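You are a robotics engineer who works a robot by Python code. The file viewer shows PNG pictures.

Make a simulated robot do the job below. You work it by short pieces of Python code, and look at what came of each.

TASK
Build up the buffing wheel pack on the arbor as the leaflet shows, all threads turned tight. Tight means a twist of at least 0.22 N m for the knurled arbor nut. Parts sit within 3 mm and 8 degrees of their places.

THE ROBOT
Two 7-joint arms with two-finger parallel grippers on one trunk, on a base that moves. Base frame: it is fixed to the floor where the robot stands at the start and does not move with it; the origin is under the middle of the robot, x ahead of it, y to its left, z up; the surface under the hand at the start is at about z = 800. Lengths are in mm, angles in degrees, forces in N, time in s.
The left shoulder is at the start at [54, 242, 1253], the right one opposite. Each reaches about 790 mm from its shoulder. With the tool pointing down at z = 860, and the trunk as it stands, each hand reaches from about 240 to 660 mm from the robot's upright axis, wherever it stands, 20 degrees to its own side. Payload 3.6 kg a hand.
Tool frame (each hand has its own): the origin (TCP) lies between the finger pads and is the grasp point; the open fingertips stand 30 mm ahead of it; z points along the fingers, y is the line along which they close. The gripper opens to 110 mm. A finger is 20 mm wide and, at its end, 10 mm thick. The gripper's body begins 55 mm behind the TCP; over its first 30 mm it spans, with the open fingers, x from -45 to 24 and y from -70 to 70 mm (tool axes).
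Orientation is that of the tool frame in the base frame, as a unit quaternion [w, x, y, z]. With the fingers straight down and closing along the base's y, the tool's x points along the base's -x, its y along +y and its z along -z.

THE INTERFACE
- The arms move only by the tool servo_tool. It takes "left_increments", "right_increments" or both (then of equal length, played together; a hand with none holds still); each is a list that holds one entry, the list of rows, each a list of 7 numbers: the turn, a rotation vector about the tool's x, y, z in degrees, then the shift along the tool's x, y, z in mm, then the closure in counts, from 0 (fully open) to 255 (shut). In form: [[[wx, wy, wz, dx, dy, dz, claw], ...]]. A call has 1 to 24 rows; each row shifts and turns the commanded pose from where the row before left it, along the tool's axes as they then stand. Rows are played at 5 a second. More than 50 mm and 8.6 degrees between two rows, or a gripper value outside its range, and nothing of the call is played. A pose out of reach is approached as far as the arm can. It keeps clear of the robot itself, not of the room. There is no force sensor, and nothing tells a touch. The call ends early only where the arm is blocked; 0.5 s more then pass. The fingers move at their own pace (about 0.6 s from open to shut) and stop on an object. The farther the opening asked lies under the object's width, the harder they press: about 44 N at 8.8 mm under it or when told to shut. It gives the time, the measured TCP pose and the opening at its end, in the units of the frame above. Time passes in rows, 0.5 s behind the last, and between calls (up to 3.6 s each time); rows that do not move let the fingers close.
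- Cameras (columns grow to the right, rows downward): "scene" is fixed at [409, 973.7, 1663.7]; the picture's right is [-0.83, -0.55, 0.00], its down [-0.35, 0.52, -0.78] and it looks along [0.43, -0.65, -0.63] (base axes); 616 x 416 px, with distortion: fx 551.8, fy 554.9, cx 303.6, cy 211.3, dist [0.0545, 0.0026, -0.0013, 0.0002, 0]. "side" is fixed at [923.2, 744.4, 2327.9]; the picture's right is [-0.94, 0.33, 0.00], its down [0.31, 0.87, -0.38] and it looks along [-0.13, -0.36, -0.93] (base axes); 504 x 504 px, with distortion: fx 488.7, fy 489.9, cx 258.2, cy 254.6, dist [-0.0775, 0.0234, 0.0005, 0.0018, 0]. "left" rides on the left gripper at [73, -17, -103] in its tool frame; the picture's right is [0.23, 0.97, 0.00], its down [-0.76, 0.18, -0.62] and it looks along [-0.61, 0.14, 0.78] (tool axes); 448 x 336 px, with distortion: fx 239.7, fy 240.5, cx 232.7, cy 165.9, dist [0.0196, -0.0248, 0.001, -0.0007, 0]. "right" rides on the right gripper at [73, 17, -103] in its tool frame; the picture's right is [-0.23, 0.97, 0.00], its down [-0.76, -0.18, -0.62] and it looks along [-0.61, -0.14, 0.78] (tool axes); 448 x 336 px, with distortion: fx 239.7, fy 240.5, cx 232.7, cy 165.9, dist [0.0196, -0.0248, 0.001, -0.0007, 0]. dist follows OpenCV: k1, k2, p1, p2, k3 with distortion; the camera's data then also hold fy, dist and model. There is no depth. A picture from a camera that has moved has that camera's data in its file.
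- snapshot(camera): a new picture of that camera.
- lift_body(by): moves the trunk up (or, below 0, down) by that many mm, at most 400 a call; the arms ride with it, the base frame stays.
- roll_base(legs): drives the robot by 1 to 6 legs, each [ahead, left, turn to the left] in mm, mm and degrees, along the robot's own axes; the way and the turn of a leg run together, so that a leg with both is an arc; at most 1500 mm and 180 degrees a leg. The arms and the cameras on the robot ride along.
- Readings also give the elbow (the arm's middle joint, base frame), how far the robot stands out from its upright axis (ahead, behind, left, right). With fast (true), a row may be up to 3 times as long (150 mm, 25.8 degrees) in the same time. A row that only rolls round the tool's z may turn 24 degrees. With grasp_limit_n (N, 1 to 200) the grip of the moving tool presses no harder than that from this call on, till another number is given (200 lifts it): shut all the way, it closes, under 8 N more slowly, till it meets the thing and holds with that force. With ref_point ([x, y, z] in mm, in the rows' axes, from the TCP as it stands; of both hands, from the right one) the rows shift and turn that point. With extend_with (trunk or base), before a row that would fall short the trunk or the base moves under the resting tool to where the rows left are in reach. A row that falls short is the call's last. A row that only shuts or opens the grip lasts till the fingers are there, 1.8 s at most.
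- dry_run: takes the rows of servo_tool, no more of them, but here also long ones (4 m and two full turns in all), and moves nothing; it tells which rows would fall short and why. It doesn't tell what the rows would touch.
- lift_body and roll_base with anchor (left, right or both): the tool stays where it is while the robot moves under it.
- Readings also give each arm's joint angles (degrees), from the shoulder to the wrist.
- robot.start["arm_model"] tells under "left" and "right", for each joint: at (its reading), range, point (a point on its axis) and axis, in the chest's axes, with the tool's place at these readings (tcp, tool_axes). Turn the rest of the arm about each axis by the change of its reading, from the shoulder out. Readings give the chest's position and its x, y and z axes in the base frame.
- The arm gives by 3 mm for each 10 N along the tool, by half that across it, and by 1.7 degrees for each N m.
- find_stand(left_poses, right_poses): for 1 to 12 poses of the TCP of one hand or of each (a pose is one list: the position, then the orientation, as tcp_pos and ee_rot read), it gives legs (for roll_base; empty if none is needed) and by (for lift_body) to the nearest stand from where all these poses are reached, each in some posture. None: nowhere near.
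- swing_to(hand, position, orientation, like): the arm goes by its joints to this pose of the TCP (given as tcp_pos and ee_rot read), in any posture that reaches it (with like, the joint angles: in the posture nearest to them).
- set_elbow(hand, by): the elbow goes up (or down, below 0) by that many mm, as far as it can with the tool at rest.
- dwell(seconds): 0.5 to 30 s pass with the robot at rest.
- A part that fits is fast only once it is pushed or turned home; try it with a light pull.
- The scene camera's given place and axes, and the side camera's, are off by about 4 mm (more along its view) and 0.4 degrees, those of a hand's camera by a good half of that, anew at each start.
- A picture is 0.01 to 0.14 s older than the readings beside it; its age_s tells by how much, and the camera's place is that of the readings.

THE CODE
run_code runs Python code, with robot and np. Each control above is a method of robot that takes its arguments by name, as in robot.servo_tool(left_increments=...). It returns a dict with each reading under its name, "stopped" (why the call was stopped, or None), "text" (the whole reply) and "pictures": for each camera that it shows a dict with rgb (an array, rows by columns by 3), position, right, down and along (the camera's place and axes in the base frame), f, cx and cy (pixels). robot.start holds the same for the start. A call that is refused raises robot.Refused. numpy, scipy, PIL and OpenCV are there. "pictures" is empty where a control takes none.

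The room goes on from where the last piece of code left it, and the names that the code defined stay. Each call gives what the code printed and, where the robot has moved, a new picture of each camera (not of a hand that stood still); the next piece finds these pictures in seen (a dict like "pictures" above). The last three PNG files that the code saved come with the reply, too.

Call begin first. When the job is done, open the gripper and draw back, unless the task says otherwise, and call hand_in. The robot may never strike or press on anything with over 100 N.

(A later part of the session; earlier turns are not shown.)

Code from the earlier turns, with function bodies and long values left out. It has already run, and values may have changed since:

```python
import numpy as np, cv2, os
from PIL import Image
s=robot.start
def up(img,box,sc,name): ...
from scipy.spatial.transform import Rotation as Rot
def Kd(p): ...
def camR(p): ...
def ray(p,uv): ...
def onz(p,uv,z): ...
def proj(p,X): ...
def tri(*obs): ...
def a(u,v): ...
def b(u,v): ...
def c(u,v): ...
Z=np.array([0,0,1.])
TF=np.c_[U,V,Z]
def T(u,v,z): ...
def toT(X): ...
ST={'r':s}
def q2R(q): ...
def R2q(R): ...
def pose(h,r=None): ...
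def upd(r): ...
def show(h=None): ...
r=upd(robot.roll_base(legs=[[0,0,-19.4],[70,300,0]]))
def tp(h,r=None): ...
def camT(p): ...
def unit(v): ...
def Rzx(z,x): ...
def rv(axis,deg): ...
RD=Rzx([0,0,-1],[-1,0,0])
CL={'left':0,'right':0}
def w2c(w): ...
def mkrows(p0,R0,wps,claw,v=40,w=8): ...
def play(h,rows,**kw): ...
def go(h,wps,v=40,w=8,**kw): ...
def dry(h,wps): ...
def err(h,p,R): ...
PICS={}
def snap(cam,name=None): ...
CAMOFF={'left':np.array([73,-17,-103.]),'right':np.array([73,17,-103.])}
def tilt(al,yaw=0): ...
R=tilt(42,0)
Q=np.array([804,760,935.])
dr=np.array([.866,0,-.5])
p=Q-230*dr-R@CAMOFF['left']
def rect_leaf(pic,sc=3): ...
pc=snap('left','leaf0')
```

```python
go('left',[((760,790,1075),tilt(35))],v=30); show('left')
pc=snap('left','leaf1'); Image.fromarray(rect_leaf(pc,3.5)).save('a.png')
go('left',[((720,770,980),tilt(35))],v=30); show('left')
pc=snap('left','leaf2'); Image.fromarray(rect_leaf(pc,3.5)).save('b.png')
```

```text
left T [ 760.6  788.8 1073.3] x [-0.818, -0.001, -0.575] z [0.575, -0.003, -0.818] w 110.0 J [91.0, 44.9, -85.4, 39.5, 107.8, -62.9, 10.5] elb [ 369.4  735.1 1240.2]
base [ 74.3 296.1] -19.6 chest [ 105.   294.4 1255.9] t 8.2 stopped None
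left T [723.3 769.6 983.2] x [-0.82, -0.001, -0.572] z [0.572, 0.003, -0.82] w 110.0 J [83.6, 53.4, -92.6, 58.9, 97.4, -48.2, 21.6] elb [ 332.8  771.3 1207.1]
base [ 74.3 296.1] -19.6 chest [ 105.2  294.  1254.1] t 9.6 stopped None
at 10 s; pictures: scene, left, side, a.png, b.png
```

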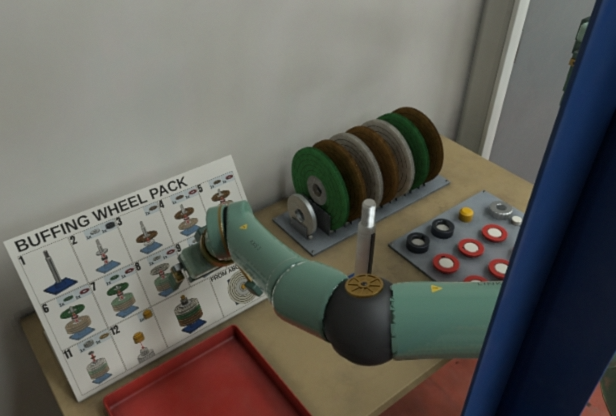

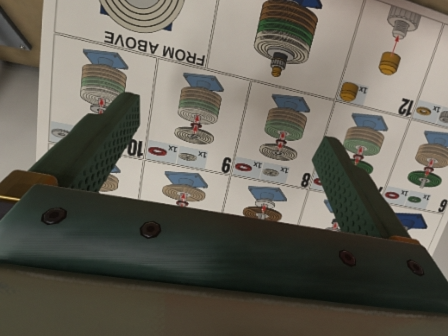

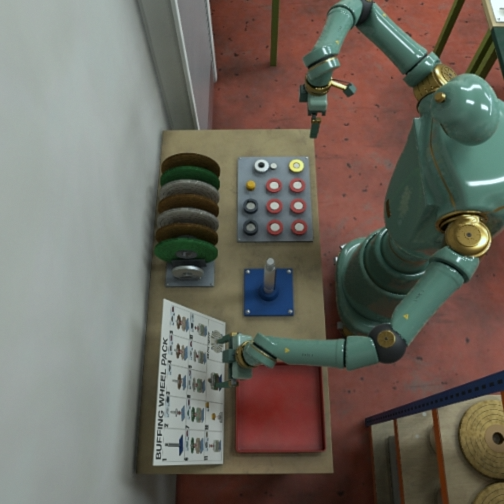

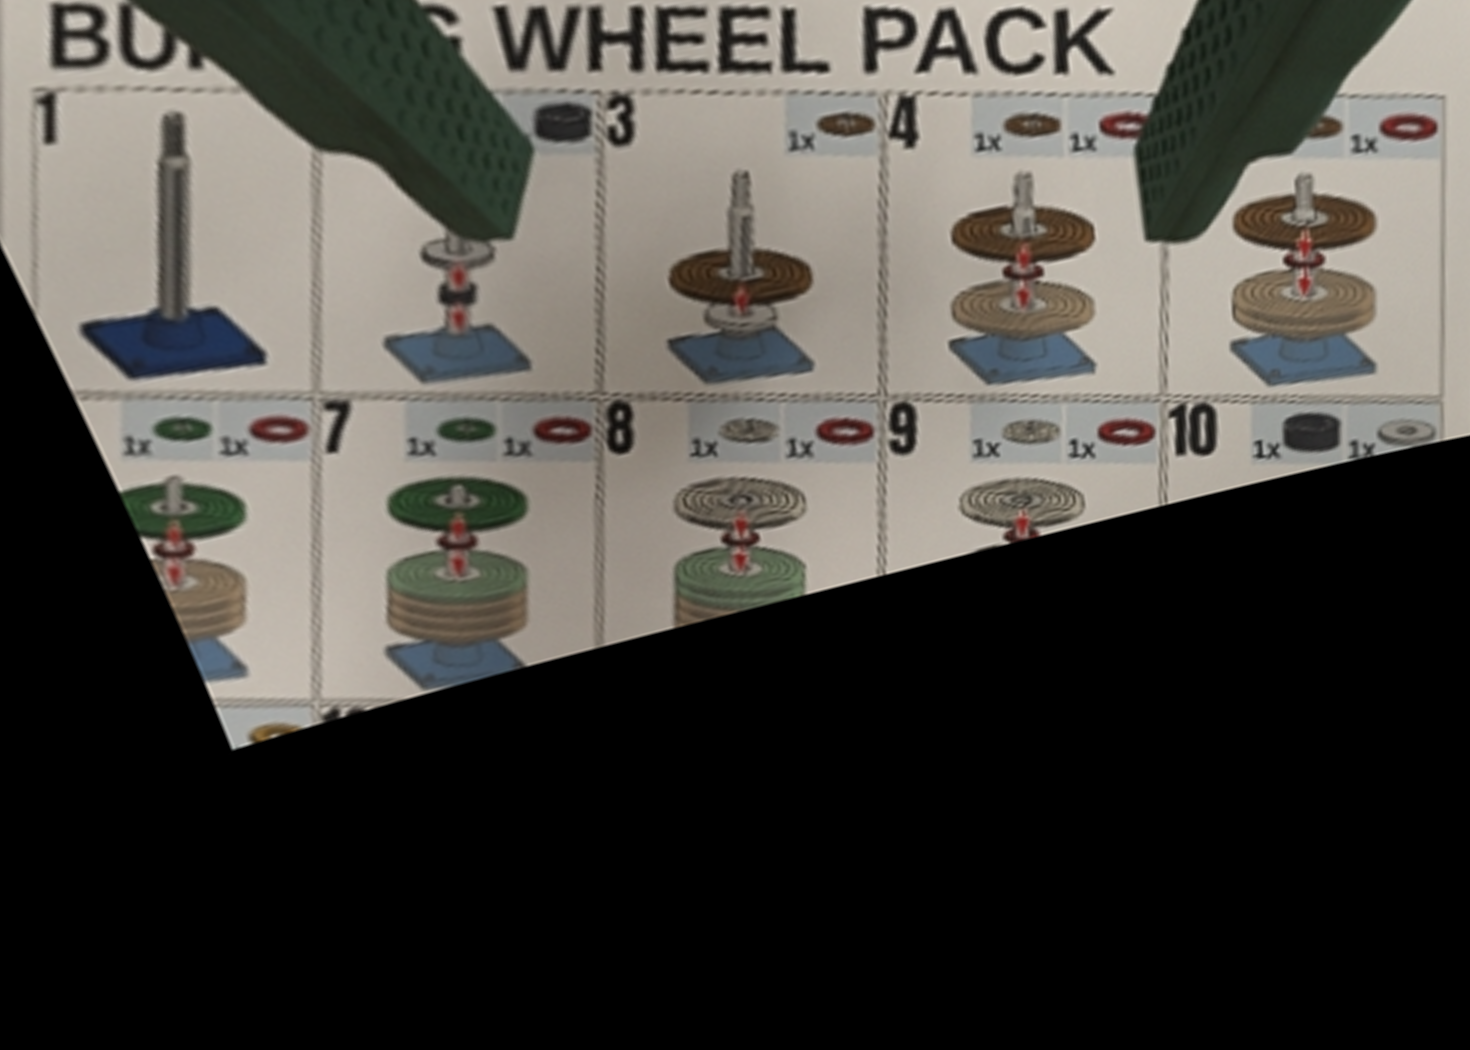

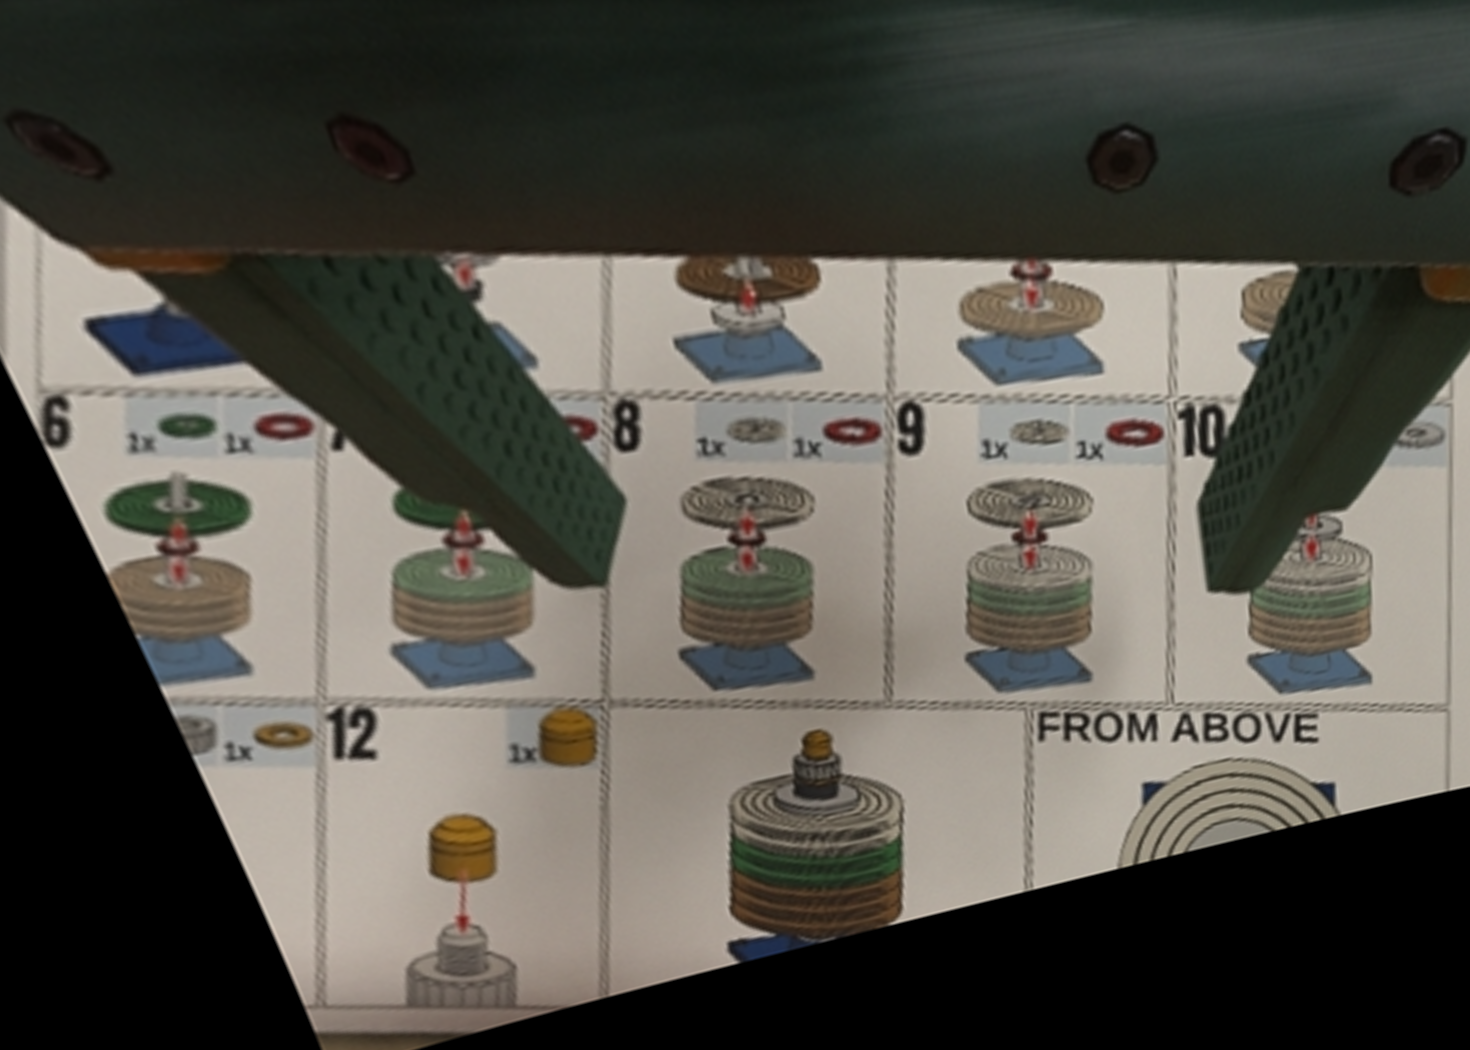

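```python
print(err('left',(720,770,980),tilt(35)))
upd(robot.dwell(seconds=1)); print(err('left',(720,770,980),tilt(35)))
play('left',[[0,0,0,0,0,0,0]]); print(err('left',(720,770,980),tilt(35)))
go('left',[((700,790,930),tilt(28))],v=30); show('left')
pc=snap('left','leaf3'); Image.fromarray(rect_leaf(pc,4.5)[700:,:]).save('a.png')
go('left',[((700,840,930),tilt(28,15))],v=30); show('left')
pc=snap('left','leaf4'); Image.fromarray(rect_leaf(pc,4.5)[700:,:]).save('b.png')
```

```text
(array([-3.3,  0.4, -3.2]), array([-0.1, -0.1, -0.2]))
(array([-3.5,  0.6, -2.5]), array([-0.1, -0.2, -0.3]))
(array([-1.8, -0.7, -2.8]), array([-0.1, -0.2, -0.3]))
left T [699.  790.8 929.2] x [-0.883, -0.002, -0.469] z [0.469, -0.001, -0.883] w 110.0 J [78.0, 51.3, -90.8, 51.0, 104.0, -51.1, 13.5] elb [ 332.3  762.  1187.5]
base [ 74.3 296.1] -19.6 chest [ 105.5  294.2 1254. ] t 12.7 stopped None
left T [699.9 840.  930. ] x [-0.853, -0.224, -0.472] z [0.457, 0.119, -0.882] w 110.0 J [78.1, 48.7, -91.0, 41.1, 102.0, -51.6, 23.2] elb [ 343.8  749.1 1185.4]
base [ 74.3 296.1] -19.6 chest [ 105.4  294.3 1254. ] t 13.9 stopped None
at 14 s; pictures: scene, left, side, a.png, b.png
```

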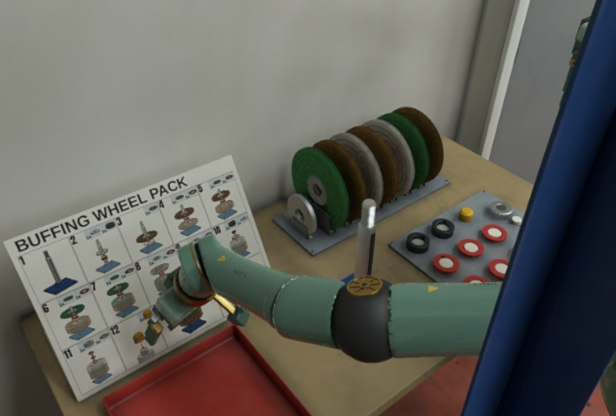

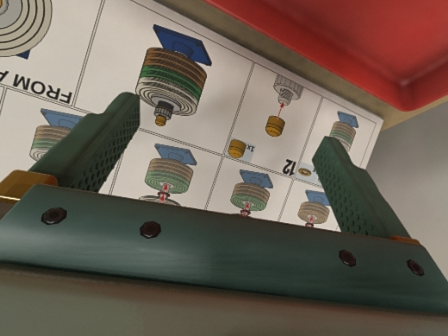

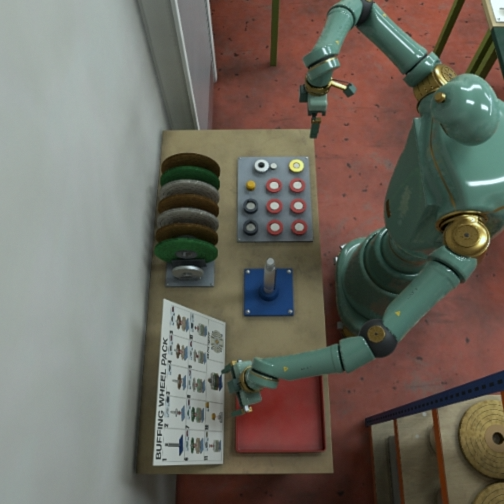

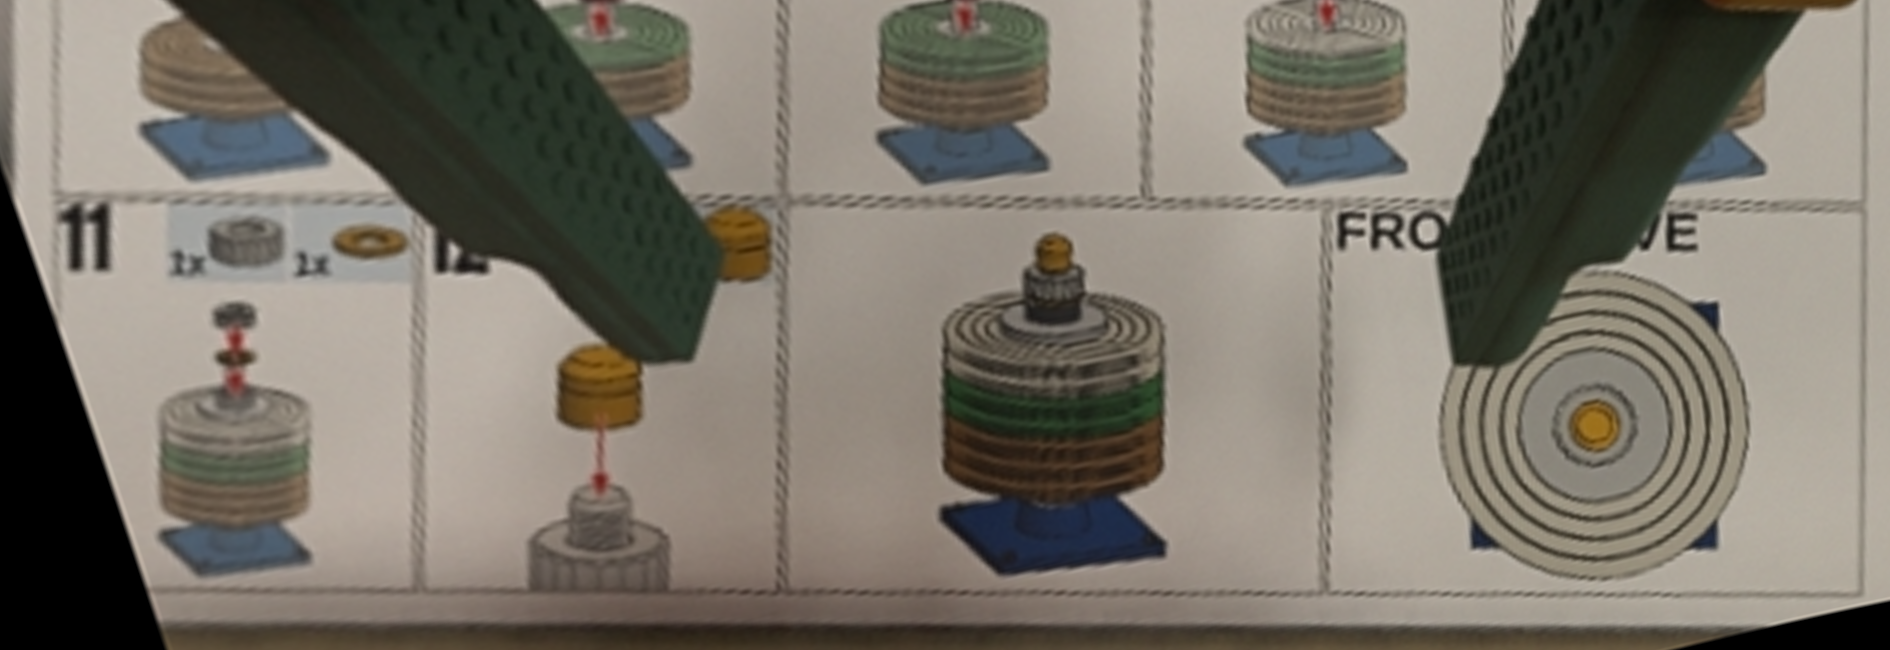

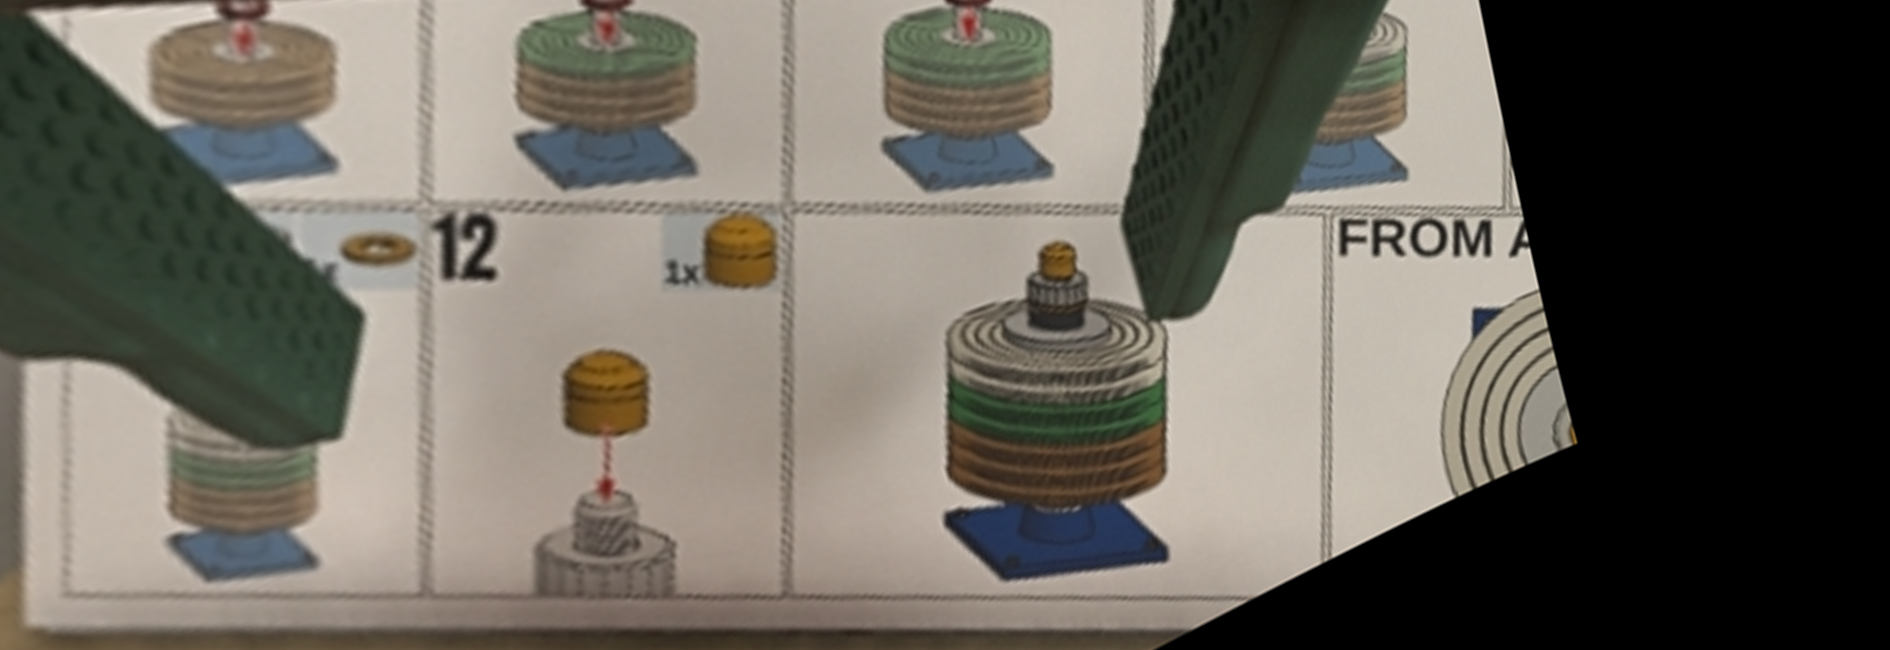

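```python
CMD={h:tp(h) for h in ('left','right')}
LOG=[]
def play(h,rows,**kw):
    for i in range(0,len(rows),24):
        ch=rows[i:i+24]
        r=upd(robot.servo_tool(**{h+'_increments':[ch]},**kw))
        CL[h]=ch[-1][6]
        p,R=CMD[h]
        for row in ch:
            p=p+R@np.array(row[3:6]); R=R@Rot.from_rotvec(np.radians(row[:3])).as_matrix()
        CMD[h]=(p,R)
        pm,Rm=tp(h); LOG.append((h,pm-p,np.degrees(Rot.from_matrix(Rm@R.T).as_rotvec()),p,R))
        if r.get('stopped') or 'short' in r['text']:
            print('STOPPED',r['stopped'],'|',r['text'].splitlines()[-1], '| dev',pm-p); CMD[h]=tp(h); ST['stop']=True; return r
    ST['stop']=False
    return r
def go(h,wps,v=40,w=8,**kw):
    p0,R0=CMD[h]; return play(h,mkrows(p0,R0,wps,CL[h],v,w),**kw)
def dev(h):
    pm,Rm=tp(h);p,R=CMD[h]; return np.round(pm-p,1),np.round(np.degrees(Rot.from_matrix(Rm@R.T).as_rotvec()),2).tolist()
def upi(pic,sc=2.7,box=None,name='a.png'):
    img=pic['rgb']; up(img,box or (0,0,img.shape[1],img.shape[0]),sc,name)
go('left',[((660,760,1100),tilt(20)),((560,650,1200),tilt(0)),((560,520,1160),tilt(0))]); show('left'); print(dev('left'))
pc=snap('left','arb0'); upi(pc,4,(100,0,360,230))
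```

```text
left T [ 563.4  518.  1160.9] x [-1.0, 0.001, -0.002] z [0.002, 0.002, -1.0] w 110.0 J [116.6, 42.5, -102.2, 95.4, 141.5, -111.0, 87.6] elb [ 360.   725.6 1340. ]
base [ 74.3 296.1] -19.6 chest [ 105.5  294.6 1255.4] t 17.2 stopped None
(array([ 3.4, -2. ,  0.9]), [0.13, -0.09, -0.04])
at 17 s; pictures: scene, left, side, a.png
```

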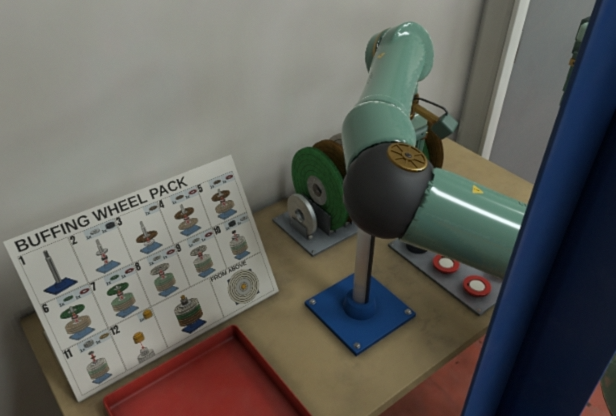

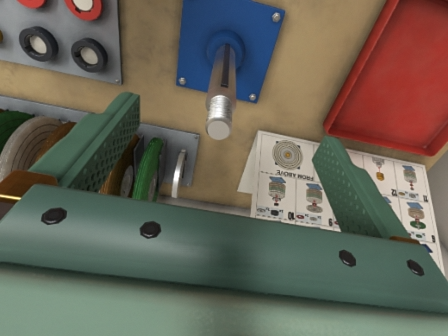

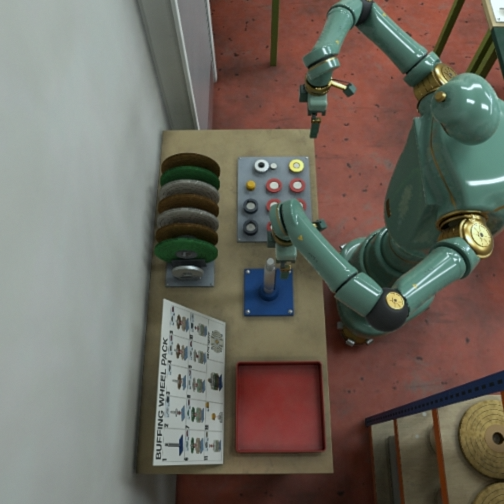

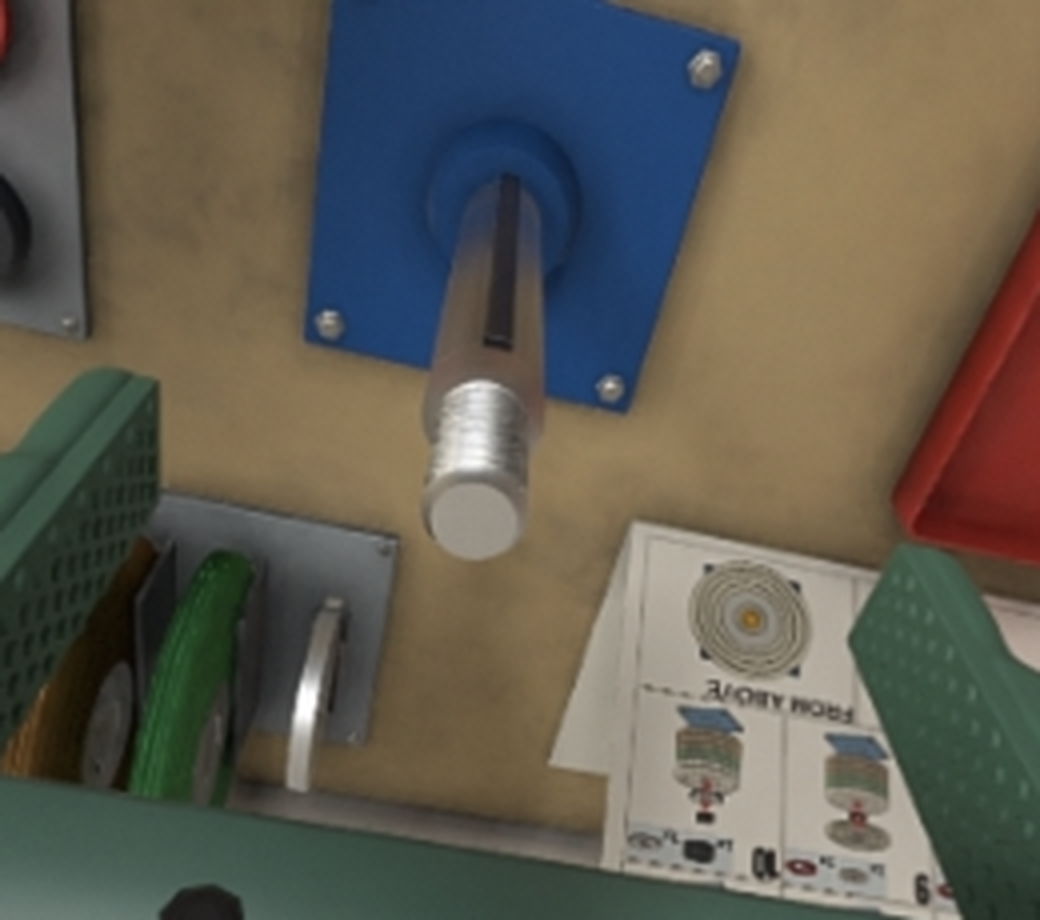

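```python
D=[]
for i in range(8):
    play('left',[[0,0,0,0,0,0,0]]); D.append(dev('left')[0]); print(dev('left'), ST['r']['chest position'], ST['r']['robot x, y, heading'],ST['r']['left_joint angles'])
print(np.mean(D,0),np.std(D,0))
pa=snap('left'); pb=snap('left'); print(pa['position'],pb['position'],pa['tool'][0],pb['tool'][0],np.abs(pa['rgb'].astype(int)-pb['rgb']).mean())
p,R=pa['tool']; print(R.T@(pa['position']-p), R.T@camR(pa))
```

```text
(array([ 3.1, -2.3,  1.4]), [0.02, -0.11, -0.04]) [197.0, 243.0, 1255.4] [168.0, 254.9, -19.6] [116.7, 42.6, -102.1, 95.5, 141.6, -110.9, 87.6]
(array([ 2.6, -1.9,  1.4]), [-0.07, -0.25, -0.04]) [197.1, 243.4, 1255.4] [168.0, 254.9, -19.6] [116.7, 42.6, -102.1, 95.5, 141.6, -111.0, 87.6]
(array([ 2.6, -2. ,  1.4]), [-0.07, -0.25, -0.04]) [197.0, 243.3, 1255.4] [168.0, 254.9, -19.6] [116.7, 42.7, -102.1, 95.5, 141.6, -111.0, 87.6]
(array([ 2.6, -2. ,  1.4]), [0.04, -0.23, -0.04]) [197.1, 243.2, 1255.4] [168.0, 254.9, -19.6] [116.7, 42.7, -102.1, 95.5, 141.6, -111.0, 87.6]
(array([ 2.6, -1.9,  1.4]), [-0.07, -0.25, -0.04]) [197.1, 243.3, 1255.4] [168.0, 254.9, -19.6] [116.7, 42.7, -102.1, 95.5, 141.6, -111.0, 87.6]
(array([ 2.6, -2. ,  1.4]), [0.04, -0.23, -0.04]) [197.1, 243.3, 1255.4] [168.0, 254.9, -19.6] [116.7, 42.7, -102.1, 95.5, 141.6, -111.0, 87.6]
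(array([ 2.6, -2. ,  1.4]), [0.04, -0.23, -0.04]) [197.1, 243.3, 1255.4] [168.0, 254.9, -19.6] [116.7, 42.6, -102.1, 95.5, 141.6, -111.0, 87.6]
(array([ 2.6, -2. ,  1.4]), [0.04, -0.23, -0.04]) [197.1, 243.3, 1255.4] [168.0, 254.9, -19.6] [116.7, 42.6, -102.1, 95.5, 141.6, -111.0, 87.6]
[ 2.7 -2.   1.4] [0.2 0.1 0. ]
[ 489.2  499.8 1265.9] [ 489.2  499.8 1265.9] [ 562.6  518.  1161.4] [ 562.6  518.  1161.4] 8.90042827026644
[  73.   -18.2 -104.8] [[ 0.2 -0.8 -0.6]
 [ 1.   0.2  0.1]
 [-0.  -0.6  0.8]]
at 20 s; pictures: scene, side
```

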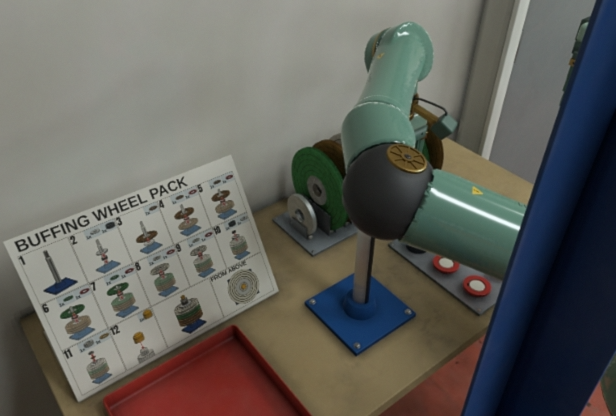

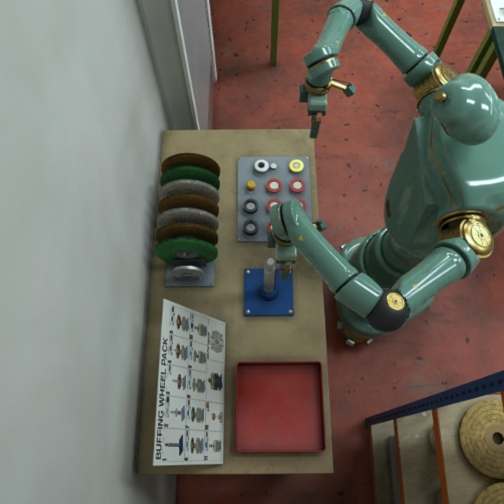

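```python
def snap(cam,name=None):
    r=robot.snapshot(camera=cam); upd(r); p=camT(r['pictures'][cam])
    if cam in('left','right'): p['tool']=tp(cam); p['w']=ST['r'][cam+'_width']; p['cmd']=CMD[cam]
    p['cam']=cam
    if name: PICS[name]=p
    return p
def rep(pc):
    p,R=pc['tool']; pcmd,Rc=pc['cmd']
    print('read-cmd',np.round(p-pcmd,1),np.round(np.degrees(Rot.from_matrix(R@Rc.T).as_rotvec()),2).tolist(),'cam in read',R.T@(pc['position']-p),np.round(np.degrees(Rot.from_matrix(R.T@camR(pc)).as_rotvec()),2).tolist(),'cam in cmd',Rc.T@(pc['position']-pcmd))
views=[((570,520,1160),tilt(0)),((580,520,1160),tilt(0)),((580,530,1160),tilt(0)),((580,530,1150),tilt(0)),((600,500,1140),tilt(-10)),((590,510,1150),tilt(-10,40)),((590,520,1150),tilt(-10,-40)),((540,520,1120),tilt(15))]
for i,(p,R) in enumerate(views):
    go('left',[(p,R),(p,R)]); pc=snap('left','L%d'%i); rep(pc)
def sheet(names,name='a.png',box=None,sc=1,cols=2):
    ims=[]
    for n in names:
        im=Image.fromarray((PICS[n] if isinstance(n,str) else n)['rgb'])
        if box: im=im.crop(box)
        ims.append(im.resize((int(im.width*sc),int(im.height*sc)),Image.LANCZOS))
    w,h=ims[0].size; S=Image.new('RGB',(w*cols,h*((len(ims)+cols-1)//cols)))
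    for i,im in enumerate(ims): S.paste(im,(w*(i%cols),h*(i//cols)))
    S.save(name)
sheet(['L4','L5','L6','L7'],box=(0,0,448,230),sc=2)
```

```text
read-cmd [ 1.4 -0.9  0.7] [0.02, -0.11, -0.04] cam in read [  70.7  -19.6 -104.2] [-32.54, -25.79, 73.65] cam in cmd [  69.5  -20.5 -104.8]
read-cmd [ 2.4 -2.8  1. ] [0.04, -0.23, -0.04] cam in read [  73.5  -16.9 -105.6] [-32.51, -25.72, 73.61] cam in cmd [  71.6  -19.7 -106.3]
read-cmd [ 2.6 -1.6  1.6] [-0.07, -0.25, -0.04] cam in read [  72.9  -17.8 -104.3] [-32.55, -25.59, 73.81] cam in cmd [  70.8  -19.3 -105.6]
read-cmd [ 1.7 -2.2  0.6] [0.04, -0.23, -0.04] cam in read [  72.5  -17.7 -104.6] [-32.55, -25.78, 73.72] cam in cmd [  71.2  -19.9 -104.9]
read-cmd [ 1.  -0.7 -0.6] [-0.16, -0.13, 0.01] cam in read [  73.   -19.1 -104.9] [-32.4, -25.69, 73.81] cam in cmd [  72.1  -19.5 -104.4]
read-cmd [-0.3 -2.5  0.7] [0.24, 0.05, 0.46] cam in read [  73.1  -18.2 -104.8] [-32.6, -25.91, 73.66] cam in cmd [  75.1  -20.8 -105. ]
read-cmd [ 2.  -1.4 -0.4] [-0.02, -0.09, 0.09] cam in read [  72.3  -17.2 -105.1] [-32.54, -25.86, 73.8] cam in cmd [  70.   -17.1 -105. ]
read-cmd [ 2.3 -1.2 -1. ] [-0.19, 0.17, 0.24] cam in read [  73.   -17.9 -104.9] [-32.6, -25.75, 73.7] cam in cmd [  70.6  -19.2 -103.6]
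at 30 s; pictures: scene, left, side, a.png
```

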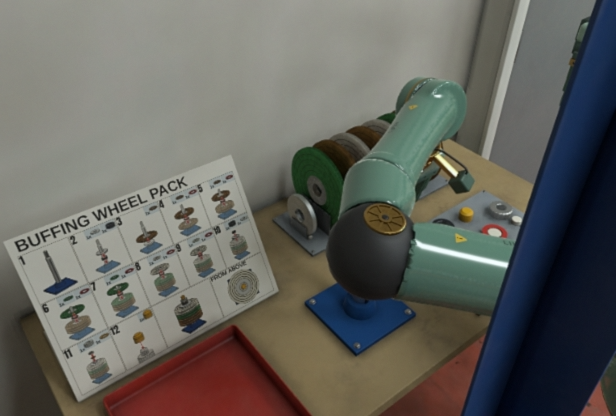

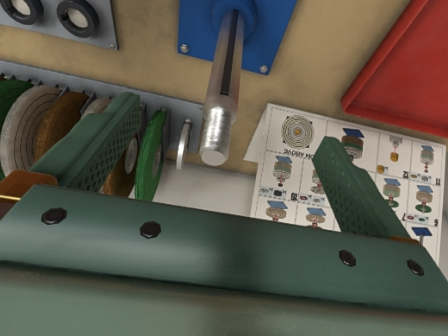

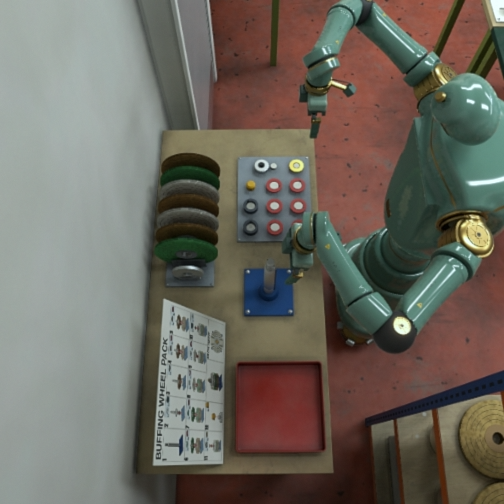

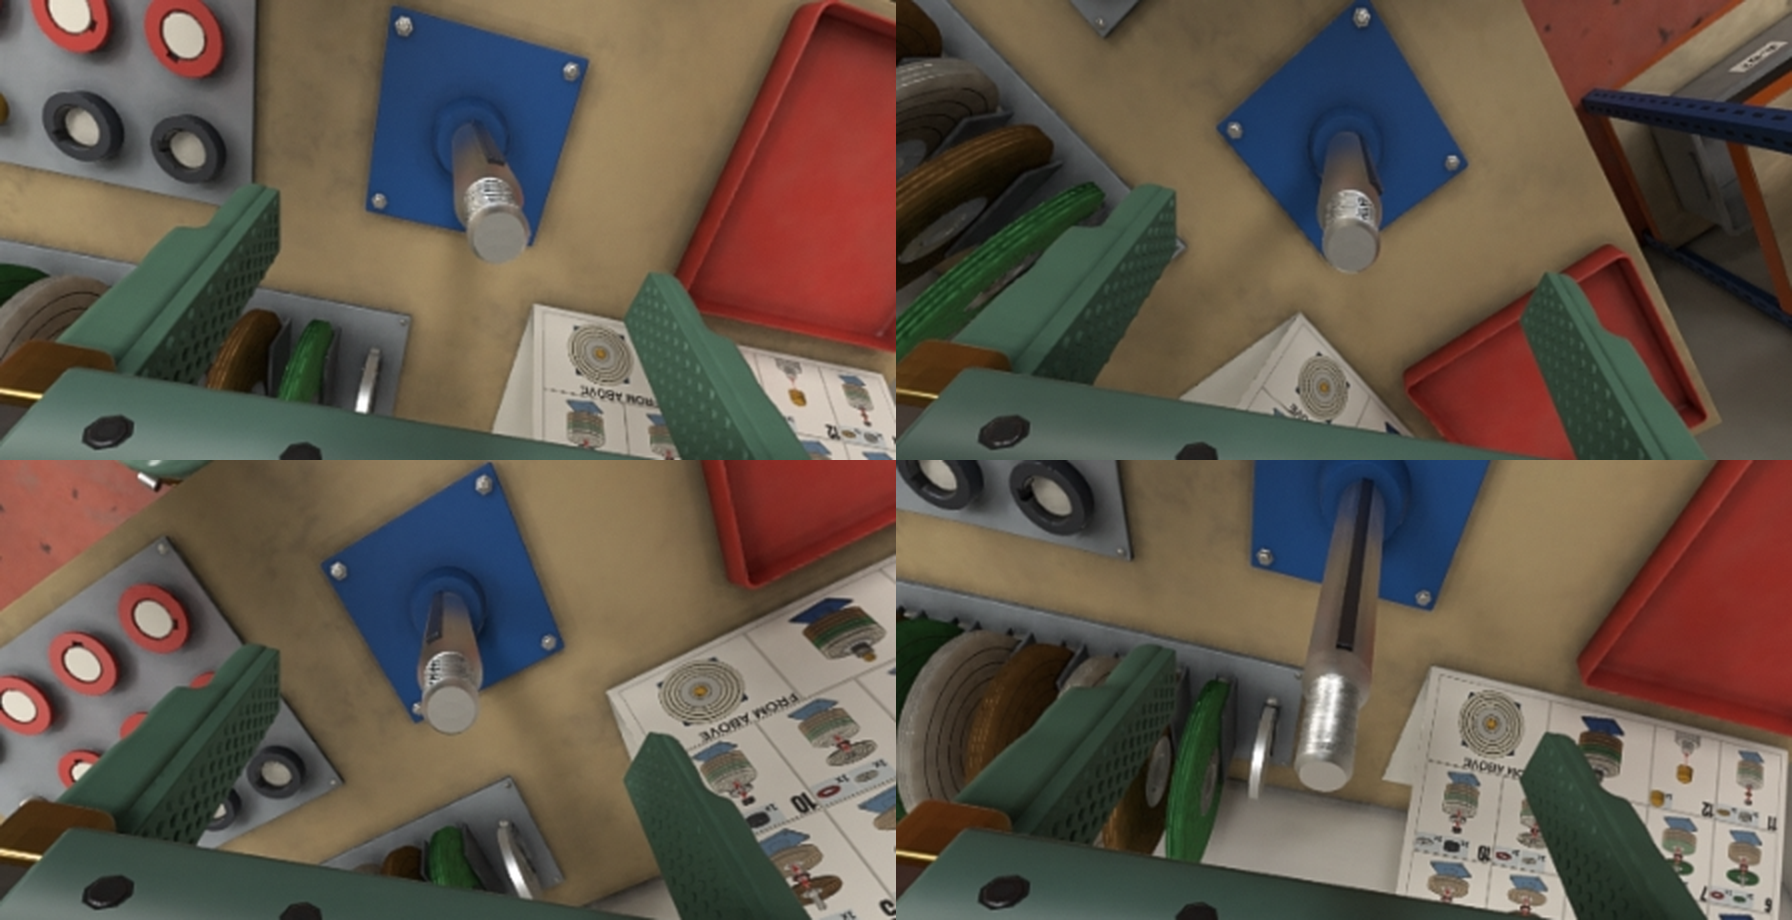

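```python
go('left',[((500,560,1220),tilt(0))])
views=[((580,170,1000),tilt(-20)),((520,100,920),tilt(-25)),((620,100,920),tilt(-25)),((520,250,920),tilt(-25)),((640,250,920),tilt(-25))]
for i,(p,R) in enumerate(views):
    go('right',[(p,R),(p,R)]); pc=snap('right','R%d'%i); rep(pc); show('right')
    if ST['stop']: break
sheet(['R1','R2','R3','R4'],box=(0,0,448,230),sc=2.2)
```

```text
read-cmd [-0.2  3.1  0.4] [0.2, 0.01, -0.14] cam in read [  73.8   16.2 -103.5] [-27.43, -34.61, 98.78] cam in cmd [  74.1   19.1 -103.9]
right T [ 579.8  173.1 1000.4] x [-0.94, 0.001, 0.342] z [-0.342, 0.004, -0.94] w 109.9 J [94.3, 17.0, -103.3, 64.4, -106.5, 111.0, -170.7] elb [ 429.9  -11.8 1239.1]
base [ 74.3 296.1] -19.6 chest [ 105.7  294.9 1255.4] t 33.3 stopped None
read-cmd [-4.1  1.1  0.5] [0.08, -0.04, -0.05] cam in read [  71.7   16.4 -104.1] [-27.3, -34.52, 98.82] cam in cmd [  75.7   17.3 -102.8]
right T [515.9 101.1 920.5] x [-0.907, 0.0, 0.422] z [-0.422, 0.002, -0.907] w 109.9 J [85.0, 31.0, -103.8, 78.5, -109.5, 104.9, -167.5] elb [ 398.   -85.1 1194.8]
base [ 74.3 296.1] -19.6 chest [ 105.8  295.2 1254.9] t 34.7 stopped None
STOPPED None | chest axes: [[0.9383, -0.3329, -0.0933], [0.3343, 0.9425, -0.0002], [0.088, -0.031, 0.9956]] | dev [-74.2   1.1   1. ]
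read-cmd [0. 0. 0.] [0.0, 0.0, 0.0] cam in read [  73.5   16.4 -103. ] [-27.39, -34.66, 98.84] cam in cmd [  73.5   16.4 -103. ]
right T [545.8 101.1 921. ] x [-0.905, 0.001, 0.426] z [-0.426, 0.001, -0.905] w 109.9 J [90.7, 24.8, -114.5, 68.4, -97.7, 100.1, -172.7] elb [ 417.1  -55.2 1216.5]
base [ 74.3 296.2] -19.6 chest [ 105.4  294.9 1255. ] t 35.3 stopped None
Traceback (most recent call last):
  File "code12", line 7, in <module>
    sheet(['R1','R2','R3','R4'],box=(0,0,448,230),sc=2.2)
    ~~~~~^^^^^^^^^^^^^^^^^^^^^^^^^^^^^^^^^^^^^^^^^^^^^^^^
  File "code11", line 17, in sheet
    im=Image.fromarray((PICS[n] if isinstance(n,str) else n)['rgb'])
                        ~~~~^^^
KeyError: 'R3'
at 35 s; pictures: scene, right, left, side
```

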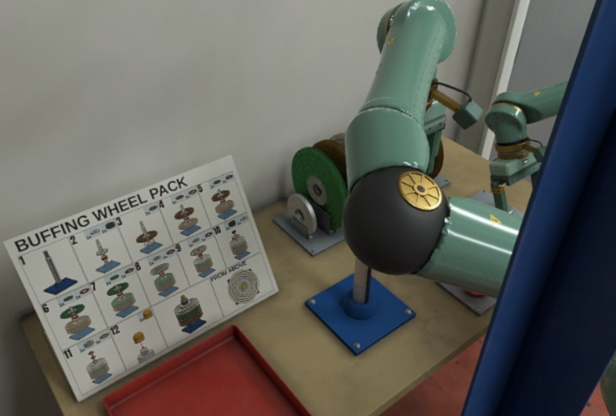

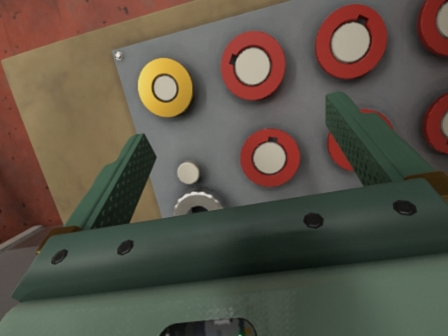

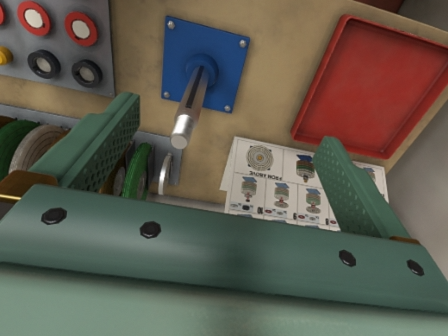

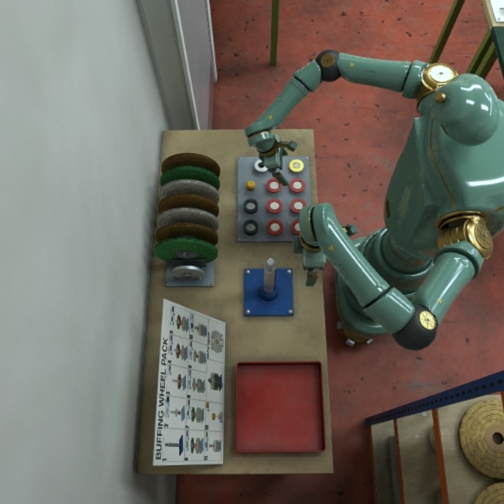

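```python
AM=s['arm_model']
def fk_chest(h,q,full=False):
    m=AM[h]; R=np.eye(3); t=np.zeros(3); P=[];A=[]
    for i in range(7):
        a_=unit(m['axis'][i]); p_=np.array(m['point'][i])
        P.append(R@p_+t); A.append(R@a_)
        Ri=Rot.from_rotvec(a_*np.radians(q[i]-m['at'][i])).as_matrix()
        t=t+R@(p_-Ri@p_); R=R@Ri
    Rt=np.array(m['tool_axes']).T; u_,_,vt=np.linalg.svd(Rt); Rt=u_@vt
    out=(R@np.array(m['tcp'])+t,R@Rt)
    return out+(np.array(P),np.array(A)) if full else out
def chest(r=None):
    r=r or ST['r']; return toT(r['chest position']),TF.T@np.array(r['chest axes']).T
def fk(h,q,ch=None):
    c0,C=ch or chest(); p,R,P,A=fk_chest(h,q,True); return c0+C@p,C@R,c0+P@C.T,A@C.T
for h in ('left','right'):
    p,R,P,A=fk(h,ST['r'][h+'_joint angles']); print(h,p,tp(h)[0],np.round(R-tp(h)[1],3).max(),P[3],toT(ST['r'][h+'_elbow']))
    m=AM[h]; A=np.array(m['axis']); P=np.array(m['point'])
    print([round(float(np.degrees(np.arccos(A[i]@A[i+1]))),1) for i in range(6)], np.linalg.norm(np.diff(P,axis=0),axis=1), np.linalg.norm(P[6]-m['tcp']))
    p,R,P,A=fk(h,[0]*7); print(P,np.round(A,2).tolist(),p,np.round(R,2).tolist())
print(ST['r']['text'])
sheet(['R0','R1'],box=(0,0,448,230),sc=3,cols=1)
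```

```text
left [ 501.8  555.5 1219.8] [ 502.   555.2 1220. ] 0.002 [ 311.   767.  1356.9] [ 309.3  763.  1355.7]
[90.0, 90.0, 90.0, 90.0, 60.0, 60.0] [ 68.   93.7 220.3  96.7 195.9  54.9] 135.00818493706223
[[ 125.5  468.6 1253.4]
 [ 125.7  536.6 1253.3]
 [ 117.1  536.5 1160.1]
 [ 125.8  536.5  940. ]
 [  88.2  536.6  851. ]
 [  70.   536.7  655.9]
 [  64.8  536.7  601.2]] [[-0.0, -1.0, 0.0], [1.0, -0.0, -0.09], [0.09, -0.0, 1.0], [-0.0, -1.0, 0.0], [0.09, -0.0, 1.0], [0.04, -0.87, 0.5], [0.09, -0.0, 1.0]] [ 52.3 536.8 466.8] [[-1.0, 0.0, -0.09], [0.0, 1.0, 0.0], [0.09, -0.0, -1.0]]
right [545.2 101.1 921.9] [545.8 101.1 921. ] 0.003 [ 415.8  -54.9 1217.7] [ 417.1  -55.2 1216.5]
[90.0, 90.0, 90.0, 90.0, 60.0, 60.0] [ 68.   93.6 220.4  96.7 195.9  54.9] 134.99870369747998
[[ 124.1  121.1 1253.4]
 [ 123.8   53.1 1253.4]
 [ 115.2   53.1 1160.3]
 [ 124.    53.2  940. ]
 [  86.4   53.2  851. ]
 [  68.2   53.2  656. ]
 [  63.2   53.2  601.3]] [[-0.0, -1.0, 0.0], [-1.0, 0.0, 0.09], [-0.09, 0.0, -1.0], [-0.0, -1.0, 0.0], [-0.09, 0.0, -1.0], [-0.05, -0.87, -0.5], [-0.09, 0.0, -1.0]] [ 50.7  53.2 466.9] [[-1.0, 0.0, -0.09], [0.0, 1.0, -0.0], [0.09, -0.0, -1.0]]
clock: 35.3
left_tcp_pos: [657.3, 358.1, 1220.0]
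left_ee_rot: [0.0, 0.166, 0.986, 0.0]
left_width: 110.0
left_joint angles: [126.1, 52.8, -100.6, 106.2, 153.5, -121.9, 95.6]
left_elbow: [544.1, 617.9, 1355.7]
right_tcp_pos: [548.5, -85.0, 921.0]
right_ee_rot: [-0.215, 0.164, 0.962, 0.037]
right_width: 109.9
right_joint angles: [90.7, 24.8, -114.5, 68.4, -97.7, 100.1, -172.7]
right_elbow: [375.4, -190.0, 1216.5]
right hand out of reach, approached as far as the arm can: row 1 (row 1: joint 7 at its end (1 is at the shoulder); short by 5.0 mm and 0.0 degrees)
right joints allow a turn about the tool's z of: [350.0, 0.0]
trunk travel left (down, up): [-368.0, 395.0]
robot x, y, heading: [168.0, 255.0, -19.6]
stands out: [612.0, 325.0, 543.0, 426.0]
chest position: [197.0, 243.5, 1255.0]
chest axes: [[0.9383, -0.3329, -0.0933], [0.3343, 0.9425, -0.0002], [0.088, -0.031, 0.9956]]
at 35 s; pictures: a.png
```

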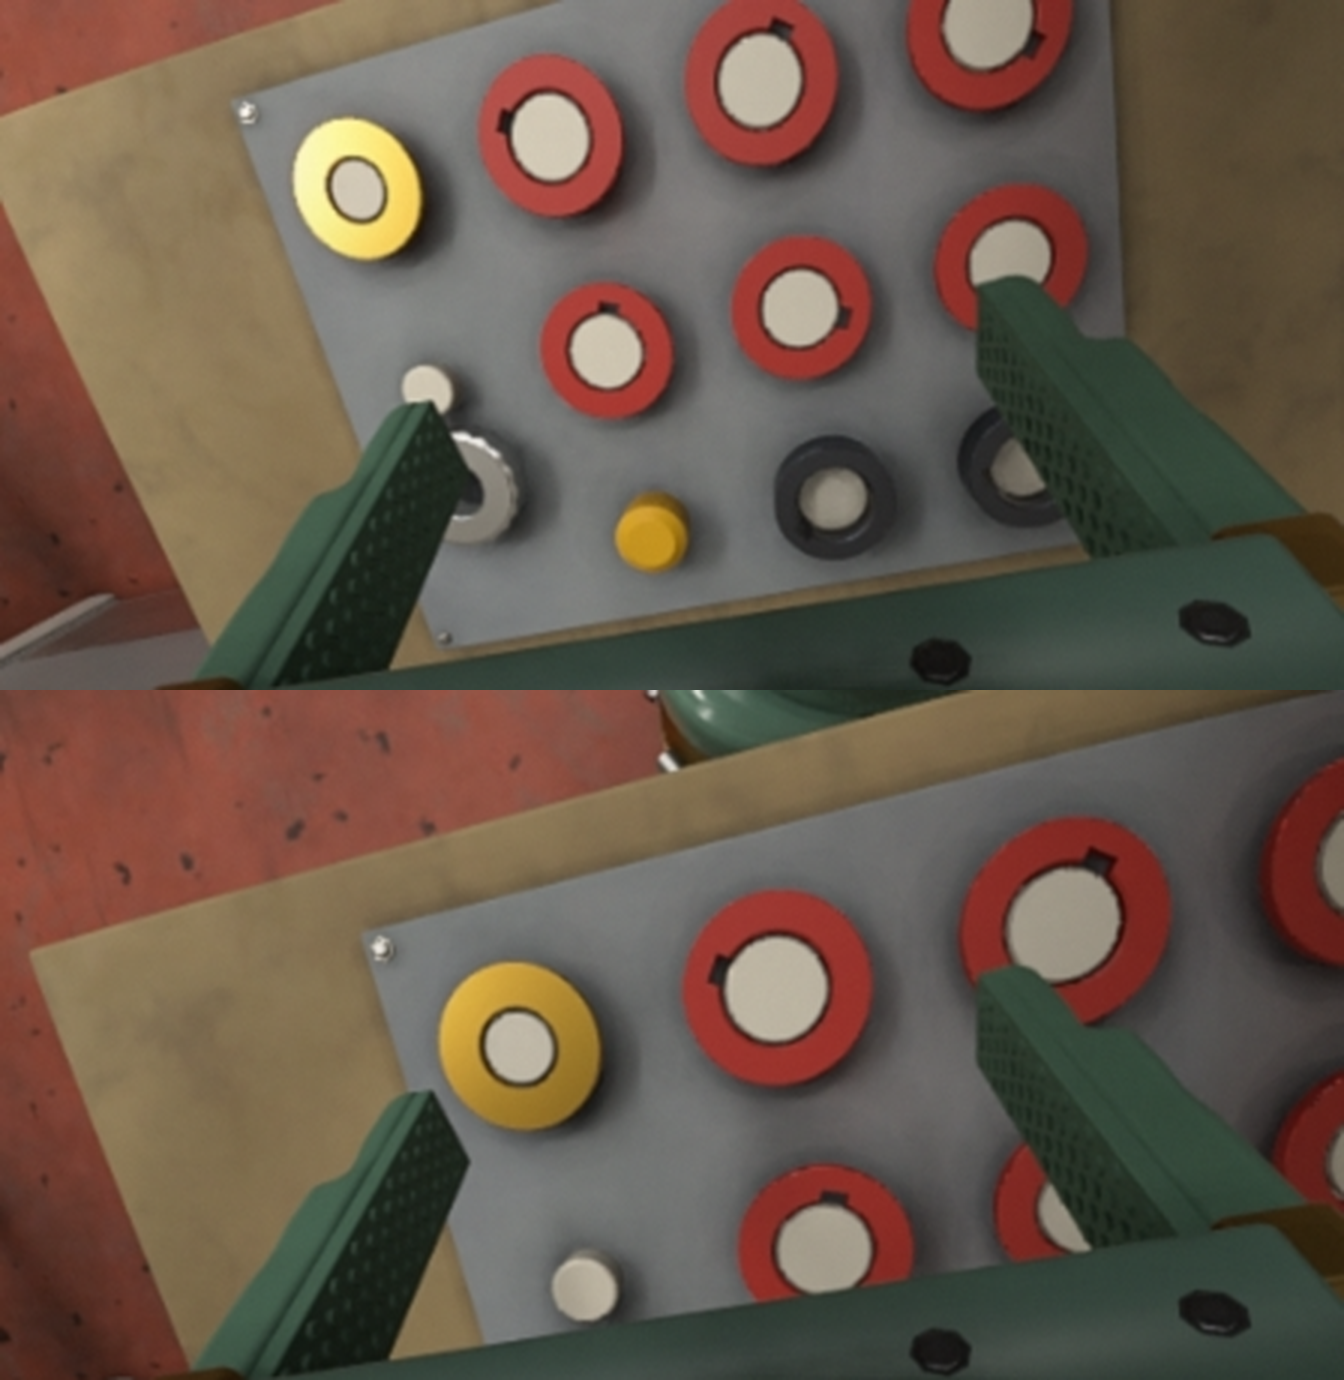

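```python
def look(h,Q,R,d,pix=(232,90)):
    # tool position so that point Q shows at pixel pix, at distance d
    Rc=MOUNT[h][1]; v=Rc@unit([(pix[0]-232.7)/239.7,(pix[1]-165.9)/240.5,1])
    return np.array(Q,float)-R@(v*d+MOUNT[h][0])
def meanmount(names):
    ts=[];Rs=[]
    for n in names:
        pc=PICS[n];p,R=pc['tool'];ts.append(R.T@(pc['position']-p));Rs.append(R.T@camR(pc))
    return np.mean(ts,0),Rot.from_matrix(Rs).mean().as_matrix()
MOUNT={'left':meanmount(['L%d'%i for i in range(8)]+['arb0','leaf0','leaf1','leaf2','leaf3','leaf4']),'right':meanmount(['R0','R1','R2'])}
print(MOUNT)
k=3
for yaw,al,Q,d in [(-45,-15,(560,170,820),260),(-90,-15,(560,170,820),260),(-135,-20,(560,170,820),260),(-180,-25,(560,170,820),260),(-180,-45,(600,230,820),220),(-180,-10,(600,120,820),220),(-225,-25,(560,170,820),260),(-270,-20,(560,170,820),260)]:
    R=tilt(al,yaw); p=look('right',Q,R,d); 
    go('right',[(p,R),(p,R)]); pc=snap('right','R%d'%k); k+=1; rep(pc); print(p,ST['r']['right_joint angles'])
    if ST['stop']: break
sheet(['R%d'%i for i in range(3,k)],box=(0,0,448,230),sc=1.6,cols=2)
```

```text
{'left': (array([  72.7,  -18.1, -104.5]), array([[ 0.2, -0.8, -0.6],
       [ 1. ,  0.2,  0.1],
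       [-0. , -0.6,  0.8]])), 'right': (array([  73. ,   16.3, -103.6]), array([[-0.2, -0.8, -0.6],
       [ 1. , -0.2, -0.1],
       [ 0. , -0.6,  0.8]]))}
read-cmd [ 0.3 -1.9  0.9] [-0.03, 0.07, 0.04] cam in read [  73.9   17.6 -102.8] [-27.43, -34.55, 98.88] cam in cmd [  72.6   16.5 -104. ]
[577.5 160.8 958.9] [90.8, 27.7, -103.4, 77.3, -100.4, 87.1, -114.9]
read-cmd [ 1.2 -1.1  1.3] [0.01, -0.05, -0.25] cam in read [  73.6   17.9 -103.8] [-27.53, -34.41, 98.82] cam in cmd [  72.8   19.2 -105.3]
[565.8 151.1 958.9] [88.4, 37.4, -100.2, 92.5, -108.2, 74.9, -57.7]
read-cmd [ 0.5 -1.   0.6] [-0.15, -0.17, -0.52] cam in read [  73.    18.2 -103.2] [-27.45, -34.49, 98.56] cam in cmd [  72.7   19.1 -104. ]
[542.3 144.  956.8] [82.3, 45.2, -95.6, 110.0, -132.4, 71.7, 4.7]
read-cmd [ 1.2 -1.8  1.1] [0.23, -0.27, -0.12] cam in read [  73.1   16.7 -102. ] [-27.38, -34.38, 98.85] cam in cmd [  74.    19.  -102.8]
[517.3 164.2 953.5] [78.9, 37.8, -96.6, 119.2, -164.2, 95.7, 58.7]
STOPPED None | chest axes: [[0.9383, -0.3331, -0.0935], [0.3346, 0.9424, 0.0005], [0.0879, -0.0317, 0.9956]] | dev [ -3.7 -23.   18.4]
read-cmd [0. 0. 0.] [0.0, 0.0, 0.0] cam in read [  73.6   16.9 -103.2] [-27.41, -34.47, 98.65] cam in cmd [  73.6   16.9 -103.2]
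[530.7 227.6 894.6] [109.2, 2.9, -146.8, 114.3, -164.5, 68.4, 123.4]
at 43 s; pictures: scene, right, side, a.png
```

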